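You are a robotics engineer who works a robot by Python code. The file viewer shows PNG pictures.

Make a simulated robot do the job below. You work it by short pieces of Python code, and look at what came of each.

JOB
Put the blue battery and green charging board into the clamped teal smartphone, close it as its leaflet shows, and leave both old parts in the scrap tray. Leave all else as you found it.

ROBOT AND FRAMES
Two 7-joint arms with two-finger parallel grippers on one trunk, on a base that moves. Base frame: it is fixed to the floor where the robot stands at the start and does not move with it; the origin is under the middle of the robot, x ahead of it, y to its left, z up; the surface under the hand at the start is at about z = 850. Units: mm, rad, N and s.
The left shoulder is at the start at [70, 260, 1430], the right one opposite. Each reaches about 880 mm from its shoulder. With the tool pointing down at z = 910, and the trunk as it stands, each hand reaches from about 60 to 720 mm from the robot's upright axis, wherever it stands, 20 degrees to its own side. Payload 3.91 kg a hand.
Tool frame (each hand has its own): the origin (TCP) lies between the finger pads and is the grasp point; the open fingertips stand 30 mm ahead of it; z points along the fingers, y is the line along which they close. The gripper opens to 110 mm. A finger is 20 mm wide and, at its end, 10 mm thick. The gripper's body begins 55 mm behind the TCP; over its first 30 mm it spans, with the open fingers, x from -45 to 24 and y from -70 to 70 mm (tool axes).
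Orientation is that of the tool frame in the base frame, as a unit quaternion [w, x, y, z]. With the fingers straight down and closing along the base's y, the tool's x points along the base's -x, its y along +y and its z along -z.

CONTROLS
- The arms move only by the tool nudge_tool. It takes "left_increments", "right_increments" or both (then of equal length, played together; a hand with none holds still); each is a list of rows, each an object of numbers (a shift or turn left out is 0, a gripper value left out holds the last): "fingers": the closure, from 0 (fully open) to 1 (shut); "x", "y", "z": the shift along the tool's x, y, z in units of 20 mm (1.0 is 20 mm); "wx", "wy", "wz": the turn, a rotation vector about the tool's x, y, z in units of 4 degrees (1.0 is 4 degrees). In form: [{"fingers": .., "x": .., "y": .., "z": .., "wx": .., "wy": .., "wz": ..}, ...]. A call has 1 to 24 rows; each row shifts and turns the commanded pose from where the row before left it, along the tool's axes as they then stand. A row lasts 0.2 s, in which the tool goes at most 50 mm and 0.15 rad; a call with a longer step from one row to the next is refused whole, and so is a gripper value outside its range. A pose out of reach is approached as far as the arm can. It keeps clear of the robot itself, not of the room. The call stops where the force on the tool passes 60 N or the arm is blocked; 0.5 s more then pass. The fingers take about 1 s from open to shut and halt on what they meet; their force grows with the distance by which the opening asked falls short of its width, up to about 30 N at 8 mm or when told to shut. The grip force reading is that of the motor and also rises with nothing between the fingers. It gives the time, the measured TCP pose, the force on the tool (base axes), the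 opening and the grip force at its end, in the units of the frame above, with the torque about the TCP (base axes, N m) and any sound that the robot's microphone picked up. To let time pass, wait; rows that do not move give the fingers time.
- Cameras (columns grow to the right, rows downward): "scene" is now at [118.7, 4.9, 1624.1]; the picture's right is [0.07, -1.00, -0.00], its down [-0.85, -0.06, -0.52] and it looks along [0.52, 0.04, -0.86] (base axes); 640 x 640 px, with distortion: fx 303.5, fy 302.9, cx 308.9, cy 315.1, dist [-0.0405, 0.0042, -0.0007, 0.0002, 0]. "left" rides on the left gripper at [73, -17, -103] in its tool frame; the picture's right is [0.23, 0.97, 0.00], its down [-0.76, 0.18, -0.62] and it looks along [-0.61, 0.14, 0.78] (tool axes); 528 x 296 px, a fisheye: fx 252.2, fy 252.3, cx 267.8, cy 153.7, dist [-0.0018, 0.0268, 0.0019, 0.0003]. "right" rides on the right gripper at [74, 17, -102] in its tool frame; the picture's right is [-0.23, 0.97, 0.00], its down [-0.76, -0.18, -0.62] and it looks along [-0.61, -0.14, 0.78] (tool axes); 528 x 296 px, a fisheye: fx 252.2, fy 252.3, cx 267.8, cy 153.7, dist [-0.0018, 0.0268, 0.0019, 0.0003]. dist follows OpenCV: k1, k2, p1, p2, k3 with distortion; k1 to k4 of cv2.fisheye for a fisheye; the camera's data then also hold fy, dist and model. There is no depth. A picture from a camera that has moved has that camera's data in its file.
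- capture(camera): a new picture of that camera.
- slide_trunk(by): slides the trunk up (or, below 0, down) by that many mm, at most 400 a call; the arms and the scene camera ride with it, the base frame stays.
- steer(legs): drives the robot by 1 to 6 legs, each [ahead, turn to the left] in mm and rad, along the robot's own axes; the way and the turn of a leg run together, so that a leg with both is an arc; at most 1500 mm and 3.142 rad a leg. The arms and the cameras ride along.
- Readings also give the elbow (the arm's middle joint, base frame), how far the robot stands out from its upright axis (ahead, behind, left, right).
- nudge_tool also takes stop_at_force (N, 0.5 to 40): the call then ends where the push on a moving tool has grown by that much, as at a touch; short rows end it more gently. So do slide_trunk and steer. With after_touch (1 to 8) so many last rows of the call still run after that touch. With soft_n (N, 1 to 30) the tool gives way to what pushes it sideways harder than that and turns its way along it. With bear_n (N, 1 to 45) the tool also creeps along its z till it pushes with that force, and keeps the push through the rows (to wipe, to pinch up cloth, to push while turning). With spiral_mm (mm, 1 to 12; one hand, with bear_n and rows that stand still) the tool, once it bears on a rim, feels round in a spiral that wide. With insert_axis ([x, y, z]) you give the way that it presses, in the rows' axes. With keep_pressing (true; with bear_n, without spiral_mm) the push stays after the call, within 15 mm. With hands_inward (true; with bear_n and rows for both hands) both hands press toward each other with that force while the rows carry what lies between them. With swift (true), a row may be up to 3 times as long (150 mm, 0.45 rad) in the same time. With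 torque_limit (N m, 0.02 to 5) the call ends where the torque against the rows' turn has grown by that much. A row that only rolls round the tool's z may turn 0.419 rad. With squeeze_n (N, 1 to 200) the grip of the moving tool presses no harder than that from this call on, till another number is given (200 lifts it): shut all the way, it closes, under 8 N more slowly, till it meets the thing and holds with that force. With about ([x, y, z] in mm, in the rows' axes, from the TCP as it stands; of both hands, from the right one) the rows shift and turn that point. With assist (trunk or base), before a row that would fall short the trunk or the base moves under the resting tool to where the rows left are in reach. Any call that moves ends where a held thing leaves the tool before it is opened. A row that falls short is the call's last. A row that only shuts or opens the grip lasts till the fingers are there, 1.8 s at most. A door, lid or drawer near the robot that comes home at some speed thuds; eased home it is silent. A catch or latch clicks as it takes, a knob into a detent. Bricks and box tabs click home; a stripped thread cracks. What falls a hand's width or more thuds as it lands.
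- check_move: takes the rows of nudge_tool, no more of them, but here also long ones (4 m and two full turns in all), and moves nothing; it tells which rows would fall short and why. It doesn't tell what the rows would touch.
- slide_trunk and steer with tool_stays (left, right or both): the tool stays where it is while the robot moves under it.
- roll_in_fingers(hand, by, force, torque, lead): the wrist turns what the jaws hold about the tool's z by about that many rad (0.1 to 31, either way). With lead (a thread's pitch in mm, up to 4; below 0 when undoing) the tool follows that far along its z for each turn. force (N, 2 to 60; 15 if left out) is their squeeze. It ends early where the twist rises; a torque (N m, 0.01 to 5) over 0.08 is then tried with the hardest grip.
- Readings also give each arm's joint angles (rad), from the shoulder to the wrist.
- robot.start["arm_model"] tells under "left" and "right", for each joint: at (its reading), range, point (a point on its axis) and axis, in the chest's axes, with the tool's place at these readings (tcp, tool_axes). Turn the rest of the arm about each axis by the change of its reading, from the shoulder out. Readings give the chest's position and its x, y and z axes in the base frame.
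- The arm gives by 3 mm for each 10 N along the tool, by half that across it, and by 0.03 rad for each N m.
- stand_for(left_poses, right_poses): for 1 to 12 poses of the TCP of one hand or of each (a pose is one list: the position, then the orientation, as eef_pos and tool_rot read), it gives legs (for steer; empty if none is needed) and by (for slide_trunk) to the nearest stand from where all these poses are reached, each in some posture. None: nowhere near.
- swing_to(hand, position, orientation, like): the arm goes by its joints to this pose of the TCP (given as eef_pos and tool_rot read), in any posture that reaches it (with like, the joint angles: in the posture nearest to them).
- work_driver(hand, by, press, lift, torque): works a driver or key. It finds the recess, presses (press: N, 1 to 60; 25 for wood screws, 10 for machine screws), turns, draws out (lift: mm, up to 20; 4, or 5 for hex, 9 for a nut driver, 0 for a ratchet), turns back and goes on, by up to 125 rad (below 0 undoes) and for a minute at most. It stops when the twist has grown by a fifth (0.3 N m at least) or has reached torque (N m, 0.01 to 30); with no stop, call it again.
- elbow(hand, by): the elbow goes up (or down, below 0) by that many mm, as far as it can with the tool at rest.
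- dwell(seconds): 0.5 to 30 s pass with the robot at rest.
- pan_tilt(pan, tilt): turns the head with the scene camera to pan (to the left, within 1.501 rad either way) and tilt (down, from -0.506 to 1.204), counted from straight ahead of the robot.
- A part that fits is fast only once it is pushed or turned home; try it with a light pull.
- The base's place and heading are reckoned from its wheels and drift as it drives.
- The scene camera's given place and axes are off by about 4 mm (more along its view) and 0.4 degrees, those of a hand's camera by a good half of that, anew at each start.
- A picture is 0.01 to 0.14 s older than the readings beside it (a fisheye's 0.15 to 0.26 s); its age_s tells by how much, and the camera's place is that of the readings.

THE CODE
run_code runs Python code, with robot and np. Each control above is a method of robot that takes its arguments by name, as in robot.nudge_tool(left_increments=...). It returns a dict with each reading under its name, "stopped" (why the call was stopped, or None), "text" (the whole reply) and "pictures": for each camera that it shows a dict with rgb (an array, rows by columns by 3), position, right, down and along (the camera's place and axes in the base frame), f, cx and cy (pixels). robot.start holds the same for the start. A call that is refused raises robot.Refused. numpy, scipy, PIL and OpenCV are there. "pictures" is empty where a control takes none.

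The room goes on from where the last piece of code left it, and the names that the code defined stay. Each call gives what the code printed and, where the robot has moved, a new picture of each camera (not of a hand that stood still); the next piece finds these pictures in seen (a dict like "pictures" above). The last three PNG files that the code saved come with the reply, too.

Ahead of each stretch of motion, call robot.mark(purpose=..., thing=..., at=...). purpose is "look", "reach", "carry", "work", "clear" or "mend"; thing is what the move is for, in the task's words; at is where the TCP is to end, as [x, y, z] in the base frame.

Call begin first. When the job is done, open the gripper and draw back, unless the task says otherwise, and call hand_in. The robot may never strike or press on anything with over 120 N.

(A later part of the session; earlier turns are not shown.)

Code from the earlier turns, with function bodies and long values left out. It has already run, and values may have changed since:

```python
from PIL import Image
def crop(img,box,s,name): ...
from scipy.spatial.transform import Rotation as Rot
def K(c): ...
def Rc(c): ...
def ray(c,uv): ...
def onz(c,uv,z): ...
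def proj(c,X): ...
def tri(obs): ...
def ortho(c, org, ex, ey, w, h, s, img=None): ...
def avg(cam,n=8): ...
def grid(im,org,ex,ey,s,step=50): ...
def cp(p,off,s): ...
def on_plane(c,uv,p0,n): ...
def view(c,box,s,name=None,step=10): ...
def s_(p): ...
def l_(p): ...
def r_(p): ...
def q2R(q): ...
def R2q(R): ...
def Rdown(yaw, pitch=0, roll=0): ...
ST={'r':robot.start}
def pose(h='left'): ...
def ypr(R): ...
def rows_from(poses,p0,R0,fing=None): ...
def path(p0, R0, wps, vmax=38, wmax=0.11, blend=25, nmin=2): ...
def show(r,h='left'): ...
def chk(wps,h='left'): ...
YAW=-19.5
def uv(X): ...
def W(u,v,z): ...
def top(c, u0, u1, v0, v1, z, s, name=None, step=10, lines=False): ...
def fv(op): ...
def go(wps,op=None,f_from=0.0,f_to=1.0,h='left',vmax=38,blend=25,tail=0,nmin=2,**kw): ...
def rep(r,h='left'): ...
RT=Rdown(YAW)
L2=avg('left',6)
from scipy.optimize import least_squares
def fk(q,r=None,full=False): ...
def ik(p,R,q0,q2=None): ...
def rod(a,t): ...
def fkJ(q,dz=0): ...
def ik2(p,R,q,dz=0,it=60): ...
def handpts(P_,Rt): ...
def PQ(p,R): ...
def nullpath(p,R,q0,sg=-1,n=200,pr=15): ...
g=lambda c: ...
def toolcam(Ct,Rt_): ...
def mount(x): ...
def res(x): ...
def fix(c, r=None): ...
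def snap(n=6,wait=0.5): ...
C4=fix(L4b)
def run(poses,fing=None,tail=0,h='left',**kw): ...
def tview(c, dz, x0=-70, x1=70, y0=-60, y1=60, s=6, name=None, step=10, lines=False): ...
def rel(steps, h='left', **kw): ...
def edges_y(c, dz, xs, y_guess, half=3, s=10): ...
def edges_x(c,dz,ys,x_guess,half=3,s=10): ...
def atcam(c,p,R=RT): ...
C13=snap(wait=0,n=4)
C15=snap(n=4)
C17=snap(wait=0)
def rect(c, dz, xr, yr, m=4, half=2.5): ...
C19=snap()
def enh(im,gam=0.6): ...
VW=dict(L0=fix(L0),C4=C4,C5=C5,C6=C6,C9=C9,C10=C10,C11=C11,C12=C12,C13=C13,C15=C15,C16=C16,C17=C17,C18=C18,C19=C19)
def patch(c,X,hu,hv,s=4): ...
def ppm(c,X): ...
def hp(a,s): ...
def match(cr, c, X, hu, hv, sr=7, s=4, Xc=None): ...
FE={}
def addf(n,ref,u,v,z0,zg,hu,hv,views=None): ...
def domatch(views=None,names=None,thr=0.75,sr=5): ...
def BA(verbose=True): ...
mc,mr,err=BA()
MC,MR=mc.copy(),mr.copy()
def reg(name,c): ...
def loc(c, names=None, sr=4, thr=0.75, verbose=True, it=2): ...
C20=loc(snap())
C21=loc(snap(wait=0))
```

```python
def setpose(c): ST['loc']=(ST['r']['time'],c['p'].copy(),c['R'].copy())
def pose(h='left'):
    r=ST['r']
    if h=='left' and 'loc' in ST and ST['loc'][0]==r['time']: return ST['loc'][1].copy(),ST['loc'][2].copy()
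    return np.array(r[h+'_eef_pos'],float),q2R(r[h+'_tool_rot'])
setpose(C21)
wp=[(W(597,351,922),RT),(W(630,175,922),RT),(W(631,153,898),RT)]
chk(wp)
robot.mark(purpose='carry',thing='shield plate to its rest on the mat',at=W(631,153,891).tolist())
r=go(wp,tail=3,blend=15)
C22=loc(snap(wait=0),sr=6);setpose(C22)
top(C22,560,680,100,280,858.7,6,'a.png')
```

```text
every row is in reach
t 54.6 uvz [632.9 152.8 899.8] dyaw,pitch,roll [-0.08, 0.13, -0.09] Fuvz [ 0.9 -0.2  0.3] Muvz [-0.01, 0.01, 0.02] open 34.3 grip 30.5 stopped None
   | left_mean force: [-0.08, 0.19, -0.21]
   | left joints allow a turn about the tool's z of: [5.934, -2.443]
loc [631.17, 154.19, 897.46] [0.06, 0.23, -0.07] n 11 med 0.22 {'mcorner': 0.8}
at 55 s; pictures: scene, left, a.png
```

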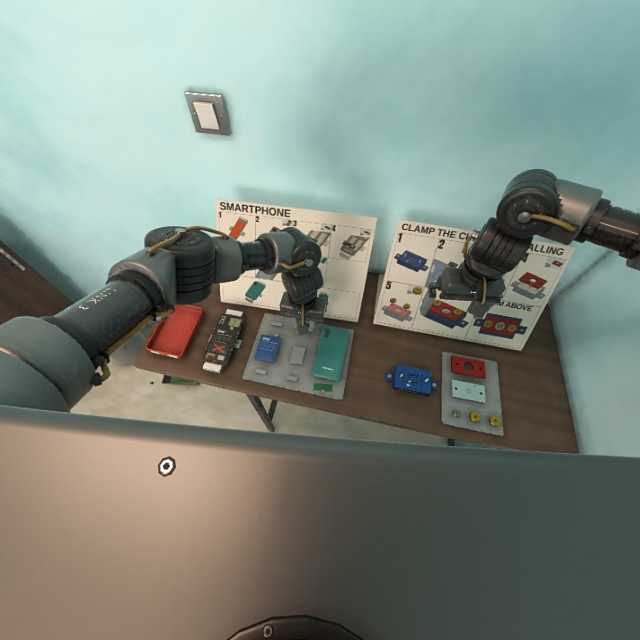

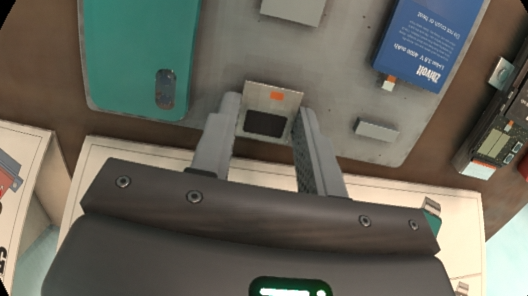

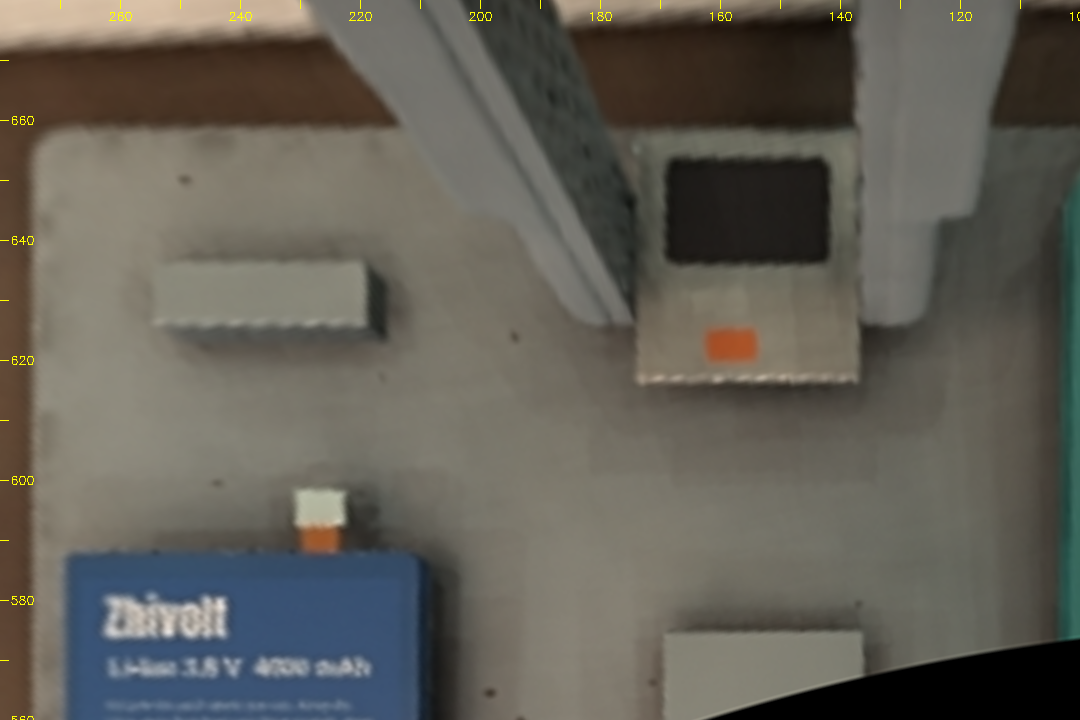

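```python
r=rel([dict(dz=-1.5,dv=-0.8),dict(dz=-1.5)]+[dict(dz=-0.7)]*12,stop_at_force=2.5)
assert r['stopped']
C23=loc(snap(n=4))
robot.mark(purpose='clear',thing='shield plate on its rest',at=W(631,153,915).tolist())
r=rel([dict(dz=-0.6),dict(op=44),dict(),dict()])
C24=loc(snap(wait=0,n=4));setpose(C24)
for c in (C21,C23,C24): o=rect(c,0,(0,16.5),(-12.5,12.5),m=3,half=1.8)
tview(C24,0,-50,40,-45,55,8,'a.png')
```

```text
t 57.7 uvz [631.3 151.5 891.4] dyaw,pitch,roll [-0.08, 0.13, -0.09] Fuvz [ 0.  -0.4  0.4] Muvz [-0.0, 0.01, -0.02] open 34.3 grip 29.7 stopped stopped in row 13 (left hand): the force on the tool changed by as much as was asked; the commanded pose now lies on the row's line, as far along as the tool got
   | left joints allow a turn about the tool's z of: [5.76, -2.443]
   | stopped in row 13 (left hand): the force on the tool changed by as much as was asked; the commanded pose now lies on the row's line, as far along as the tool got
t 58.2 uvz [633.2 151.7 891.5] dyaw,pitch,roll [-0.08, 0.13, -0.09] Fuvz [-0.9 -0.7  0.6] Muvz [-0.02, 0.02, -0.01] open 34.3 grip 30.0 stopped None
   | left_mean force: [-0.21, 0.08, -0.16]
loc [631.37, 151.88, 890.47] [0.08, 0.11, -0.1] n 11 med 0.10 {'mcorner': 1.2}
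t 59.3 uvz [632.8 152.3 890.4] dyaw,pitch,roll [-0.08, 0.13, -0.09] Fuvz [0.4 0.  0.6] Muvz [-0.02, -0.01, 0.01] open 44.3 grip 0.0 stopped None
   | left_mean force: [0.06, 0.0, -0.07]
   | left joints allow a turn about the tool's z of: [5.76, -2.443]
loc [631.53, 151.93, 889.51] [0.07, 0.17, -0.12] n 11 med 0.13 {'mcorner': 1.2}
{'l': 13.03, 'r': -12.73, 'f': 16.55, 'n': -0.12, 'cu': 8.22, 'cv': 0.15, 'L': 16.68, 'Wd': 25.76} [0.24, -0.35, -0.18, -0.41]
{'l': 13.04, 'r': -12.72, 'f': 16.55, 'n': -0.13, 'cu': 8.21, 'cv': 0.16, 'L': 16.68, 'Wd': 25.75} [0.2, -0.28, -0.23, -0.41]
{'l': 13.3, 'r': -12.5, 'f': 16.91, 'n': 0.2, 'cu': 8.56, 'cv': 0.4, 'L': 16.72, 'Wd': 25.8} [-0.08, 0.96, 0.01, -0.18]
at 59 s; pictures: scene, left, a.png
```

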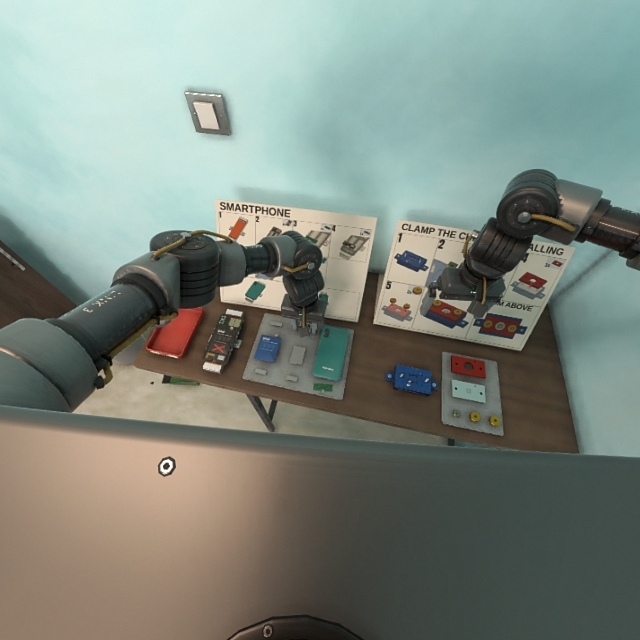

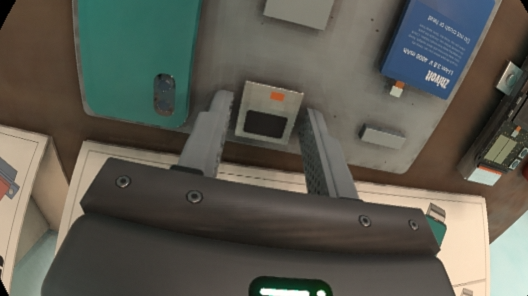

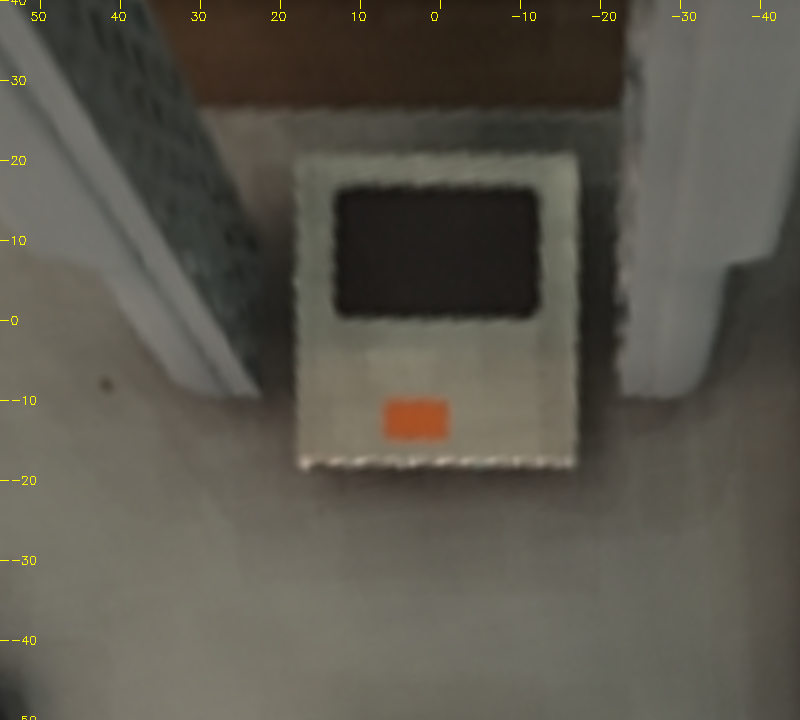

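```python
SH_REST=C24
wp=[(W(631,153,922),RT),(W(546,345,924),RT),(W(540,365,910),RT)]
robot.mark(purpose='reach',thing='old battery',at=W(540,365,900).tolist())
r=go(wp,op=65,f_from=0.3,f_to=0.8,tail=3,blend=15)
C25=loc(snap(wait=0),sr=6);setpose(C25)
Image.fromarray(enh(top(C25,465,625,315,415,872,8),0.7)).save('a.png')
Image.fromarray(enh(view(C25,(190,0,370,180),7),0.7)).save('b.png')
```

```text
t 62.0 uvz [541.1 366.7 911.6] dyaw,pitch,roll [-0.09, -0.43, -0.19] Fuvz [-0.2 -0.4  0. ] Muvz [0.01, 0.0, -0.01] open 65.1 grip 0.0 stopped None
   | left_mean force: [-0.09, 0.15, -0.04]
   | left joints allow a turn about the tool's z of: [5.585, -0.698]
loc [540.41, 366.67, 910.94] [-0.05, -0.4, -0.17] n 14 med 0.08 {'mb1': 0.8}
at 62 s; pictures: scene, left, a.png, b.png
```

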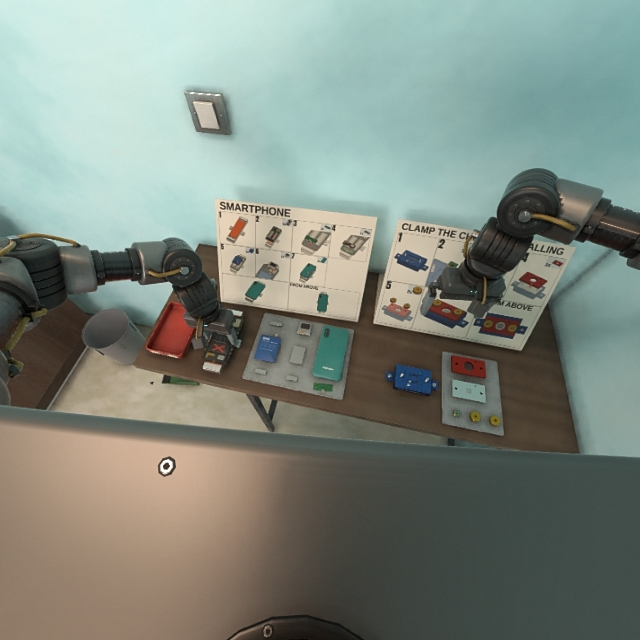

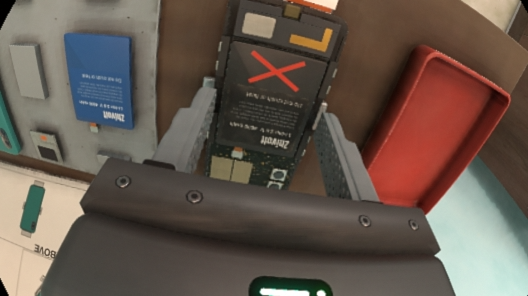

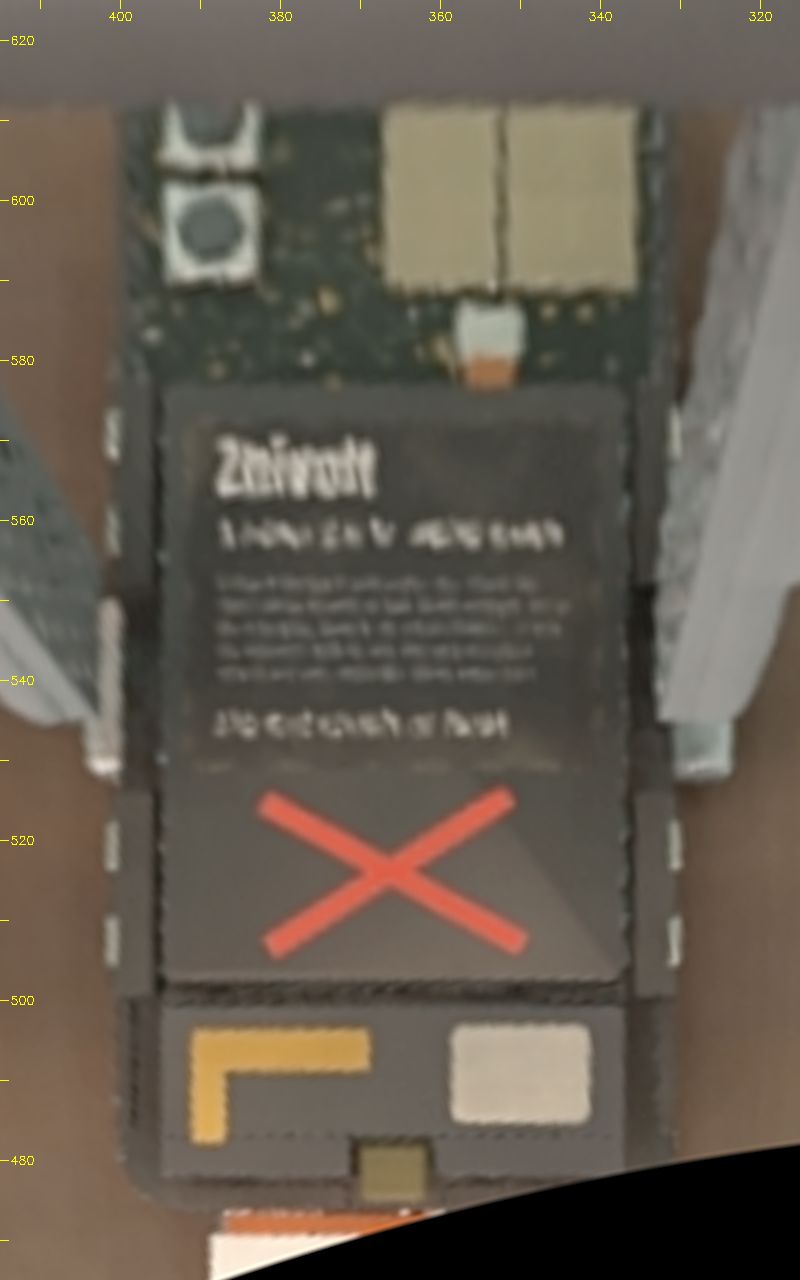

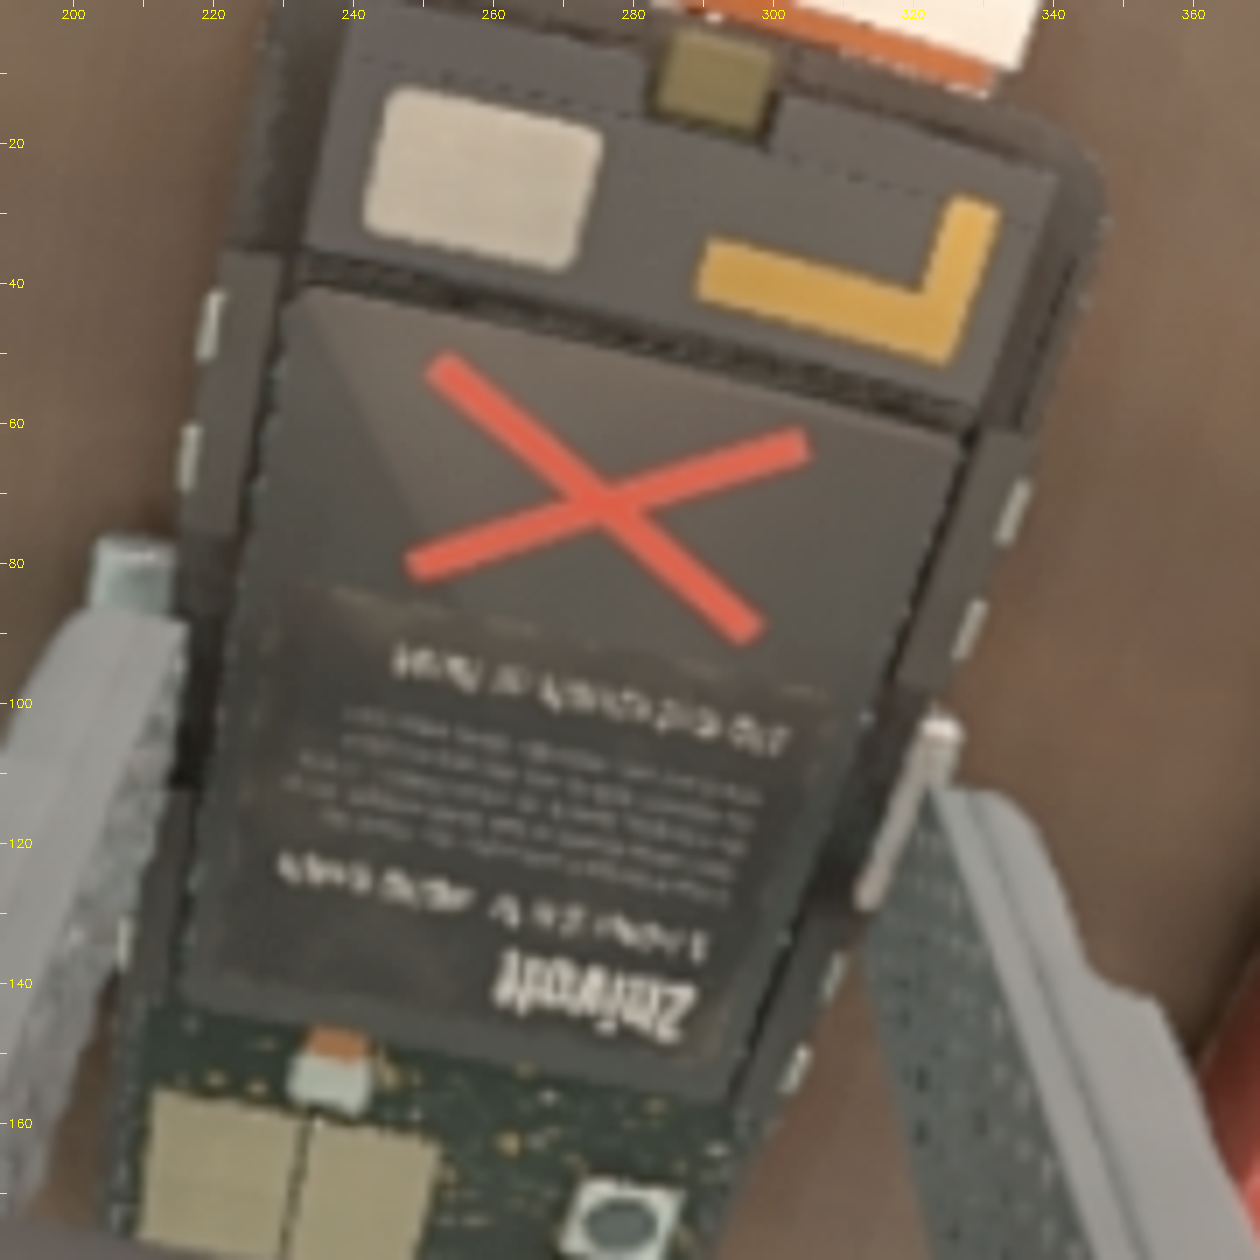

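```python
r=rel([dict(du=-0.9,dv=-0.9,dz=-2,dpitch=0.3,droll=0.15),dict(dz=-2.5),dict(dz=-2)]+[dict(dz=-0.8)]*12,stop_at_force=3)
C26=loc(snap());setpose(C26)
Image.fromarray(enh(tview(C26,871.9*-1+uv(C26['p'])[2]-30,-70,60,-50,50,9),0.7)).save('a.png')
```

```text
t 64.7 uvz [539.5 362.5 901. ] dyaw,pitch,roll [-0.08, -0.09, -0.13] Fuvz [-0.5  0.7  0.5] Muvz [-0.03, -0.01, 0.03] open 65.3 grip 0.1 stopped stopped in row 11 (left hand): the force on the tool changed by as much as was asked; the commanded pose now lies on the row's line, as far along as the tool got
   | left joints allow a turn about the tool's z of: [5.585, -0.873]
   | stopped in row 11 (left hand): the force on the tool changed by as much as was asked; the commanded pose now lies on the row's line, as far along as the tool got
t 65.2 uvz [539.5 362.6 901. ] dyaw,pitch,roll [0.05, 0.13, -0.09] Fuvz [0.3 0.3 0.8] Muvz [0.02, 0.04, -0.01] open 65.3 grip 0.1 stopped None
   | left_mean force: [-0.4, -0.03, 0.65]
loc [538.93, 364.92, 900.11] [-0.01, 0.03, -0.06] n 13 med 0.08 {}
at 65 s; pictures: scene, left, a.png
```

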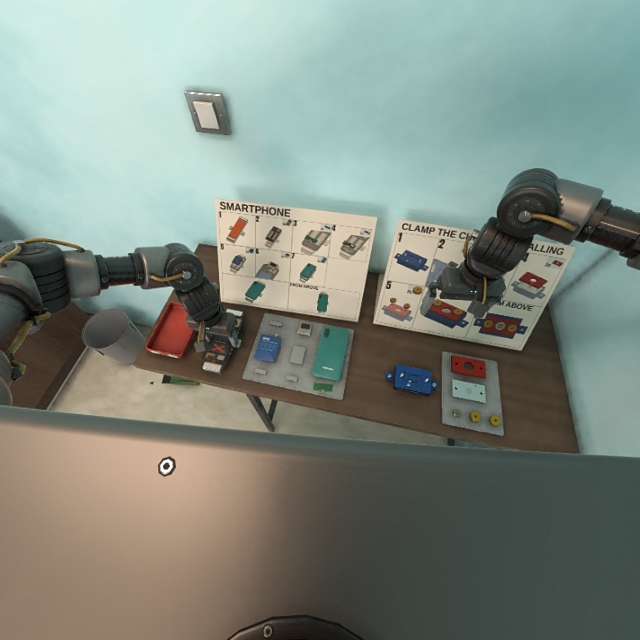

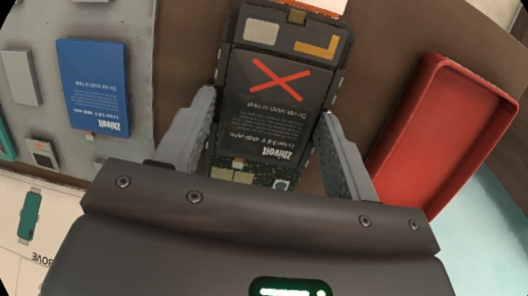

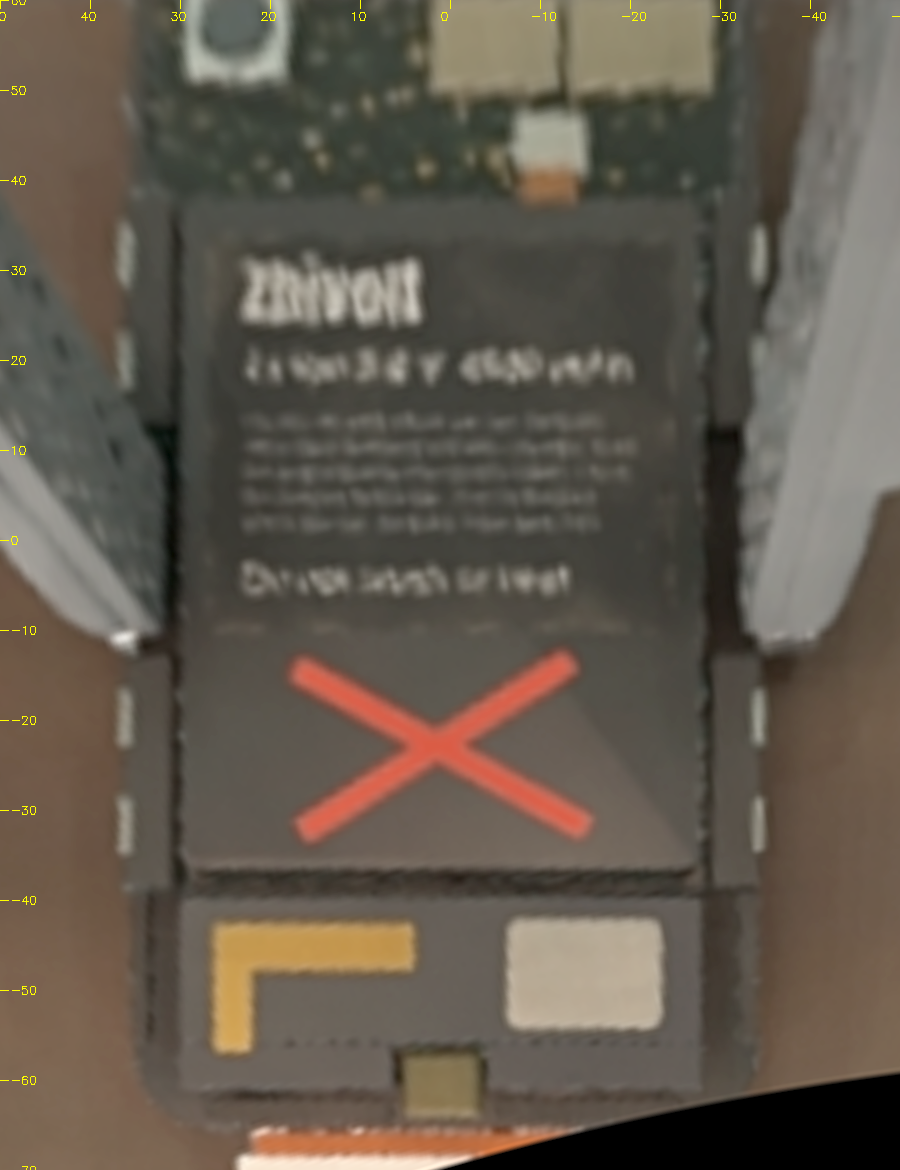

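```python
r=rel([dict(dv=0.6,op=60),dict(op=0),dict(),dict()])
C27=loc(snap(wait=0));BAT_HOME=C27
robot.mark(purpose='work',thing='old battery: pull it out',at=W(539,365.5,911).tolist())
r=rel([dict(dz=0.8)]*5+[dict(dz=1.2)]*4+[dict(dz=2),dict(),dict(),dict()],stop_at_force=25)
for n in ('ob_logo','ob_mah','ob_crush'): FE[n]['gone']=True
C28=loc(snap(wait=0));setpose(C28)
Image.fromarray(enh(np.hstack([tview(c,-1.8,-70,60,-50,50,7.5) for c in (C27,C28)]),0.7)).save('a.png')
```

```text
t 67.2 uvz [539.9 362.9 901.5] dyaw,pitch,roll [-0.08, -0.13, 0.09] Fuvz [-0.1  0.3 -0.7] Muvz [-0.01, 0.01, 0.0] open 56.8 grip 29.9 stopped None
   | left_mean force: [-0.22, 0.04, 0.22]
   | left joints allow a turn about the tool's z of: [5.585, -0.873]
   | heard: pop
loc [538.77, 365.71, 900.48] [0.03, -0.1, 0.02] n 13 med 0.14 {'m0': 0.9}
t 70.0 uvz [539.3 364.  912.1] dyaw,pitch,roll [0.05, -0.0, 0.0] Fuvz [ 0.7 -0.8 -1. ] Muvz [-0.01, -0.01, -0.01] open 56.8 grip 30.2 stopped None
   | left_mean force: [-0.25, -0.26, -0.73]
   | left joints allow a turn about the tool's z of: [5.585, -0.698]
loc [538.72, 365.51, 911.38] [0.02, 0.02, 0.1] n 9 med 0.04 {}
at 70 s; pictures: scene, left, a.png
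```

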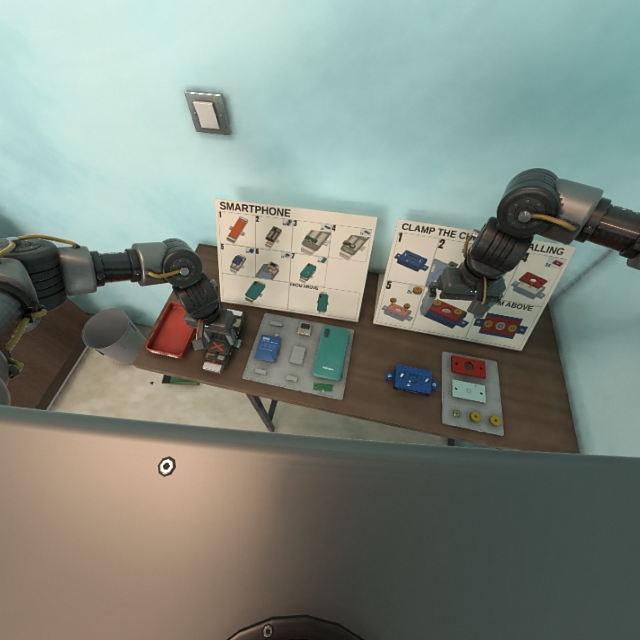

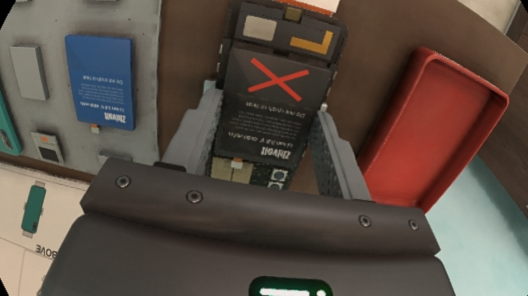

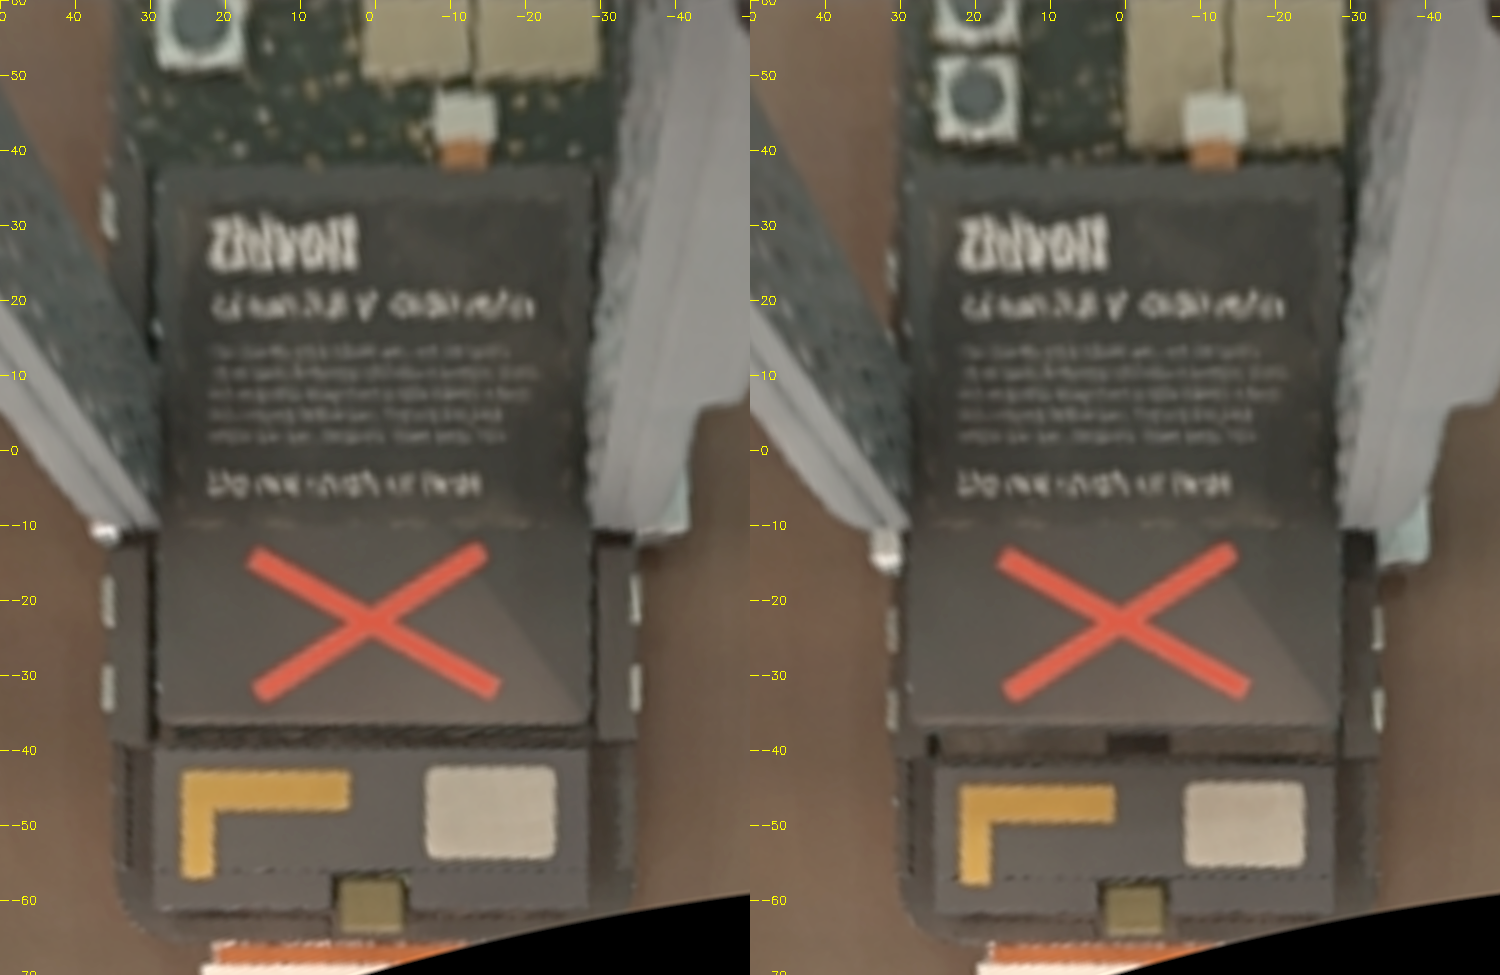

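```python
Image.fromarray(np.hstack([top(c,450,645,435,575,875,3.8) for c in (C4,C17,VW['L0'])])).save('a.png')
Image.fromarray(np.hstack([top(c,450,645,435,575,851,3.8) for c in (C4,C17,fix(L2))])).save('b.png')
```

```text
at 70 s; pictures: a.png, b.png
```

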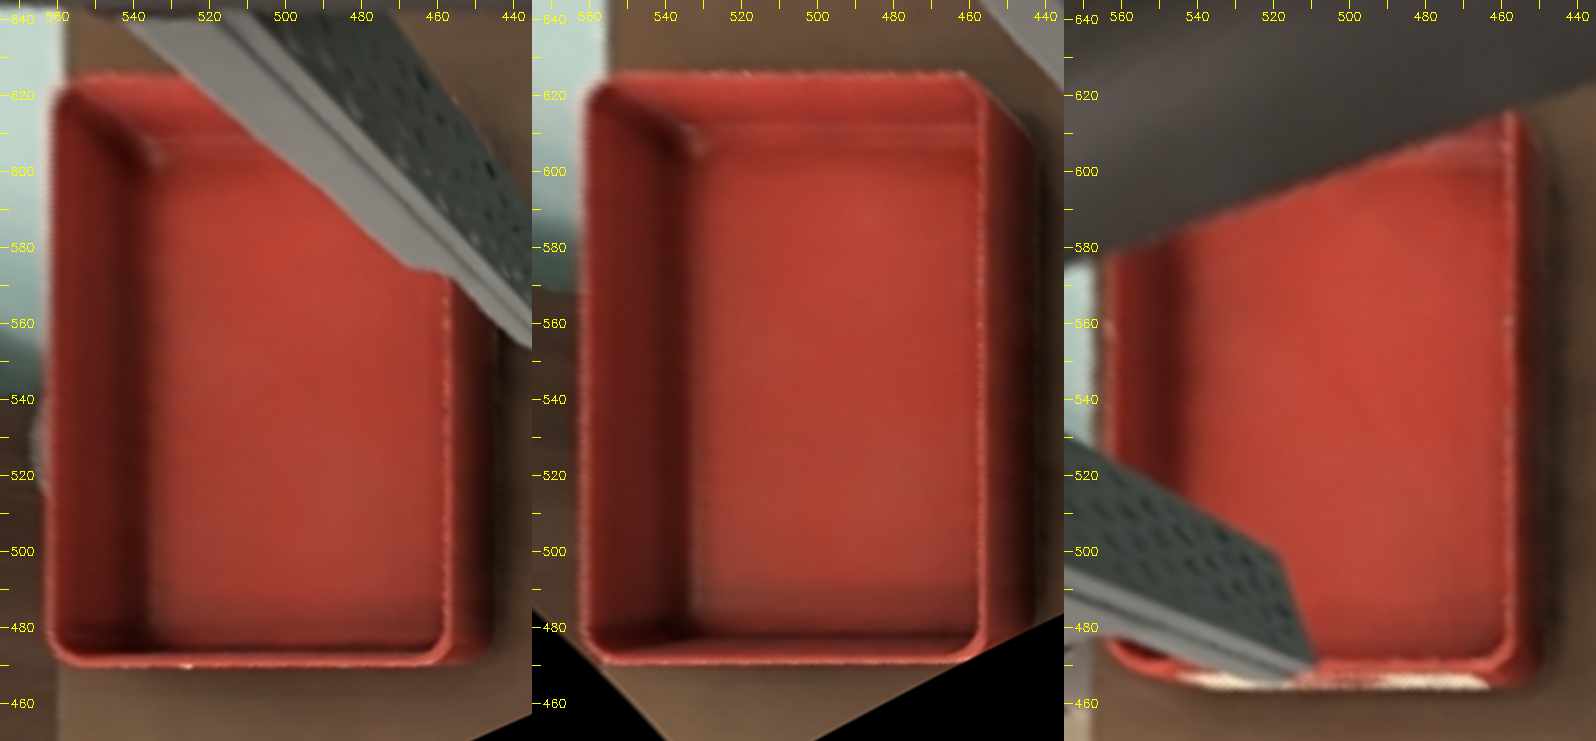

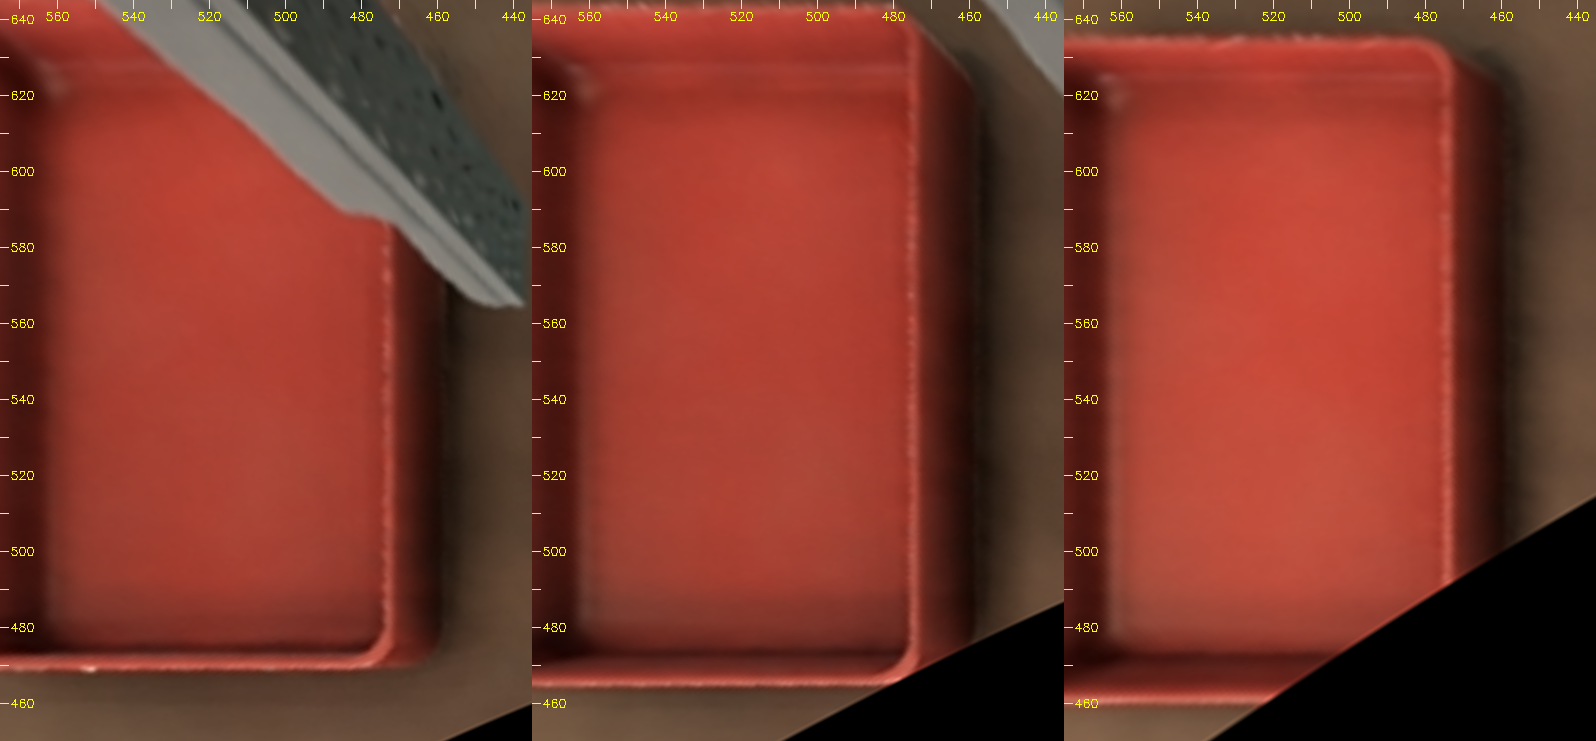

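```python
wp=[(W(538.7,366,930),RT),(W(565,509,930),RT),(W(565,509,892),RT)]
chk(wp)
robot.mark(purpose='carry',thing='old battery to the scrap tray',at=W(565,509,884).tolist())
r=go(wp,tail=2,blend=15,vmax=32)
C29=snap(wait=0,n=4)
tview(C29,-12,-100,60,-70,70,6,'a.png')
```

```text
every row is in reach
t 72.3 uvz [567.2 507.  892.4] dyaw,pitch,roll [-0.2, -0.0, 0.0] Fuvz [0.7 0.1 0. ] Muvz [0.05, -0.02, -0.02] open 56.8 grip 30.2 stopped None
   | left_mean force: [0.16, 0.26, -1.13]
   | left joints allow a turn about the tool's z of: [5.236, -1.396]
at 72 s; pictures: scene, left, a.png
```

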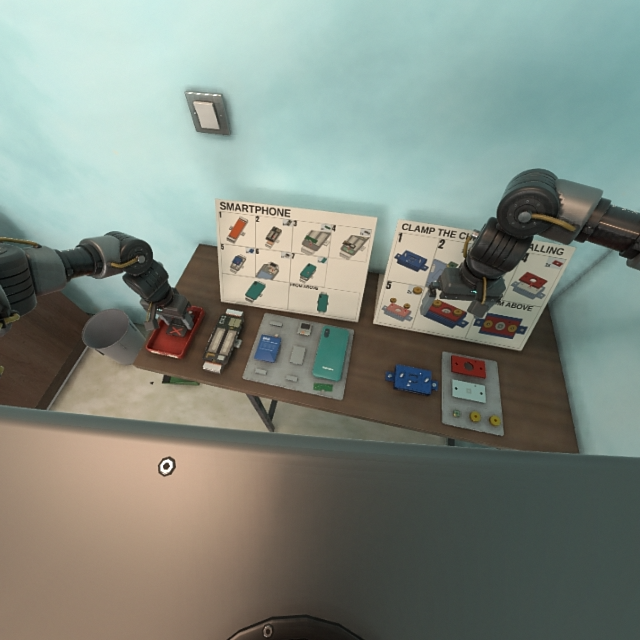

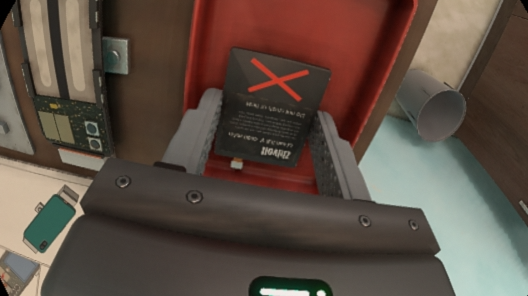

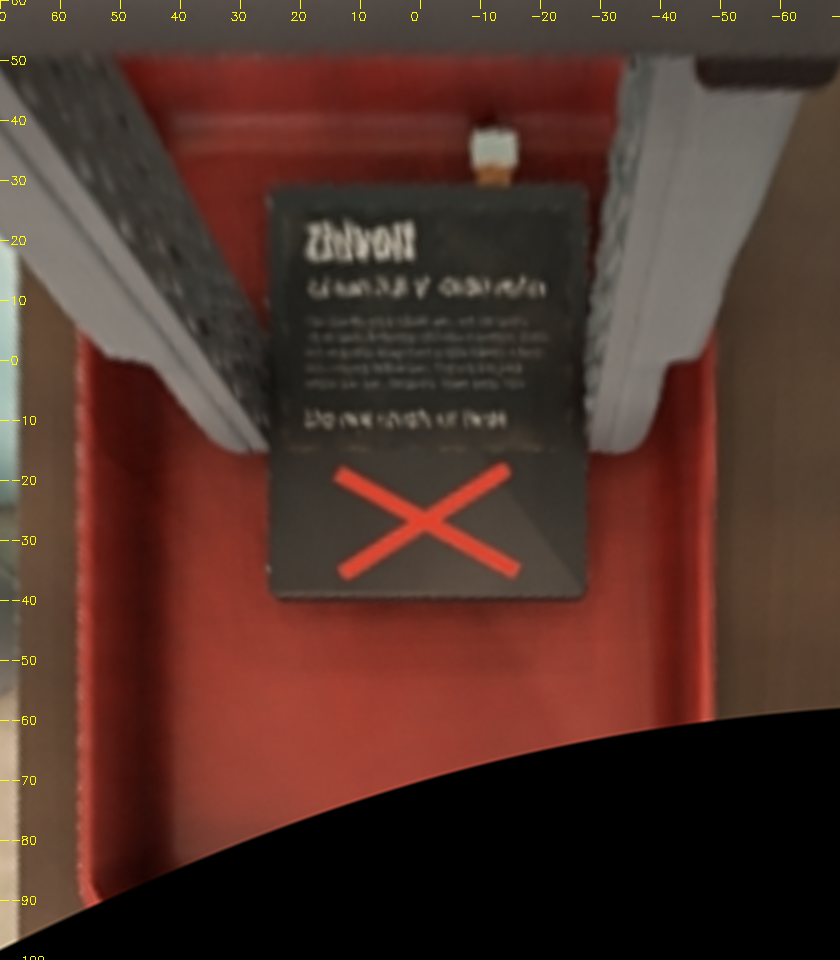

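```python
r=rel([dict(dz=-2,dv=1.5,du=-1),dict(dz=-2,dv=1.5,du=-1)]+[dict(dz=-1)]*10,stop_at_force=3)
assert r['stopped']
robot.mark(purpose='clear',thing='old battery in the scrap tray',at=W(565,510,925).tolist())
r=rel([dict(op=63.5,dz=-0.3),dict(),dict()])
C30=snap(wait=0,n=4)
a=uv(pose()[0])
wp=[(W(a[0],a[1],927),RT),(W(492,375,927),RT),(W(489,365.5,910),RT)]
robot.mark(purpose='reach',thing='speaker module over the charging board',at=W(489,365.5,900).tolist())
r=go(wp,tail=3,blend=14,vmax=32)
C31=snap(wait=0);loc(C31,sr=6);setpose(C31)
Image.fromarray(enh(top(C31,440,580,315,415,872,9),0.7)).save('a.png')
Image.fromarray(enh(view(C31,(190,40,350,180),8),0.7)).save('b.png')
```

```text
t 74.9 uvz [564.7 511.9 883.9] dyaw,pitch,roll [-0.2, -0.0, 0.0] Fuvz [0.3 0.3 0.3] Muvz [0.01, -0.02, -0.01] open 56.8 grip 30.1 stopped stopped in row 11 (left hand): the force on the tool changed by as much as was asked; the commanded pose now lies on the row's line, as far along as the tool got
   | left joints allow a turn about the tool's z of: [5.236, -1.396]
   | stopped in row 11 (left hand): the force on the tool changed by as much as was asked; the commanded pose now lies on the row's line, as far along as the tool got
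t 76.1 uvz [565.  510.  883.1] dyaw,pitch,roll [-0.08, -0.11, -0.02] Fuvz [-0.2  0.2  3.1] Muvz [0.0, -0.01, -0.03] open 64.0 grip 0.1 stopped None
   | left_mean force: [-0.43, -0.47, 2.88]
   | left joints allow a turn about the tool's z of: [5.236, -1.396]
t 78.6 uvz [488.2 364.  910. ] dyaw,pitch,roll [-0.08, -0.0, 0.0] Fuvz [0.3 0.  0.8] Muvz [-0.03, 0.01, -0.01] open 64.1 grip 0.1 stopped None
   | left_mean force: [-0.24, -0.14, 0.14]
   | left joints allow a turn about the tool's z of: [5.585, -0.698]
loc [487.1, 366.12, 908.47] [0.09, 0.18, 0.05] n 6 med 0.20 {}
at 79 s; pictures: scene, left, a.png, b.png
```

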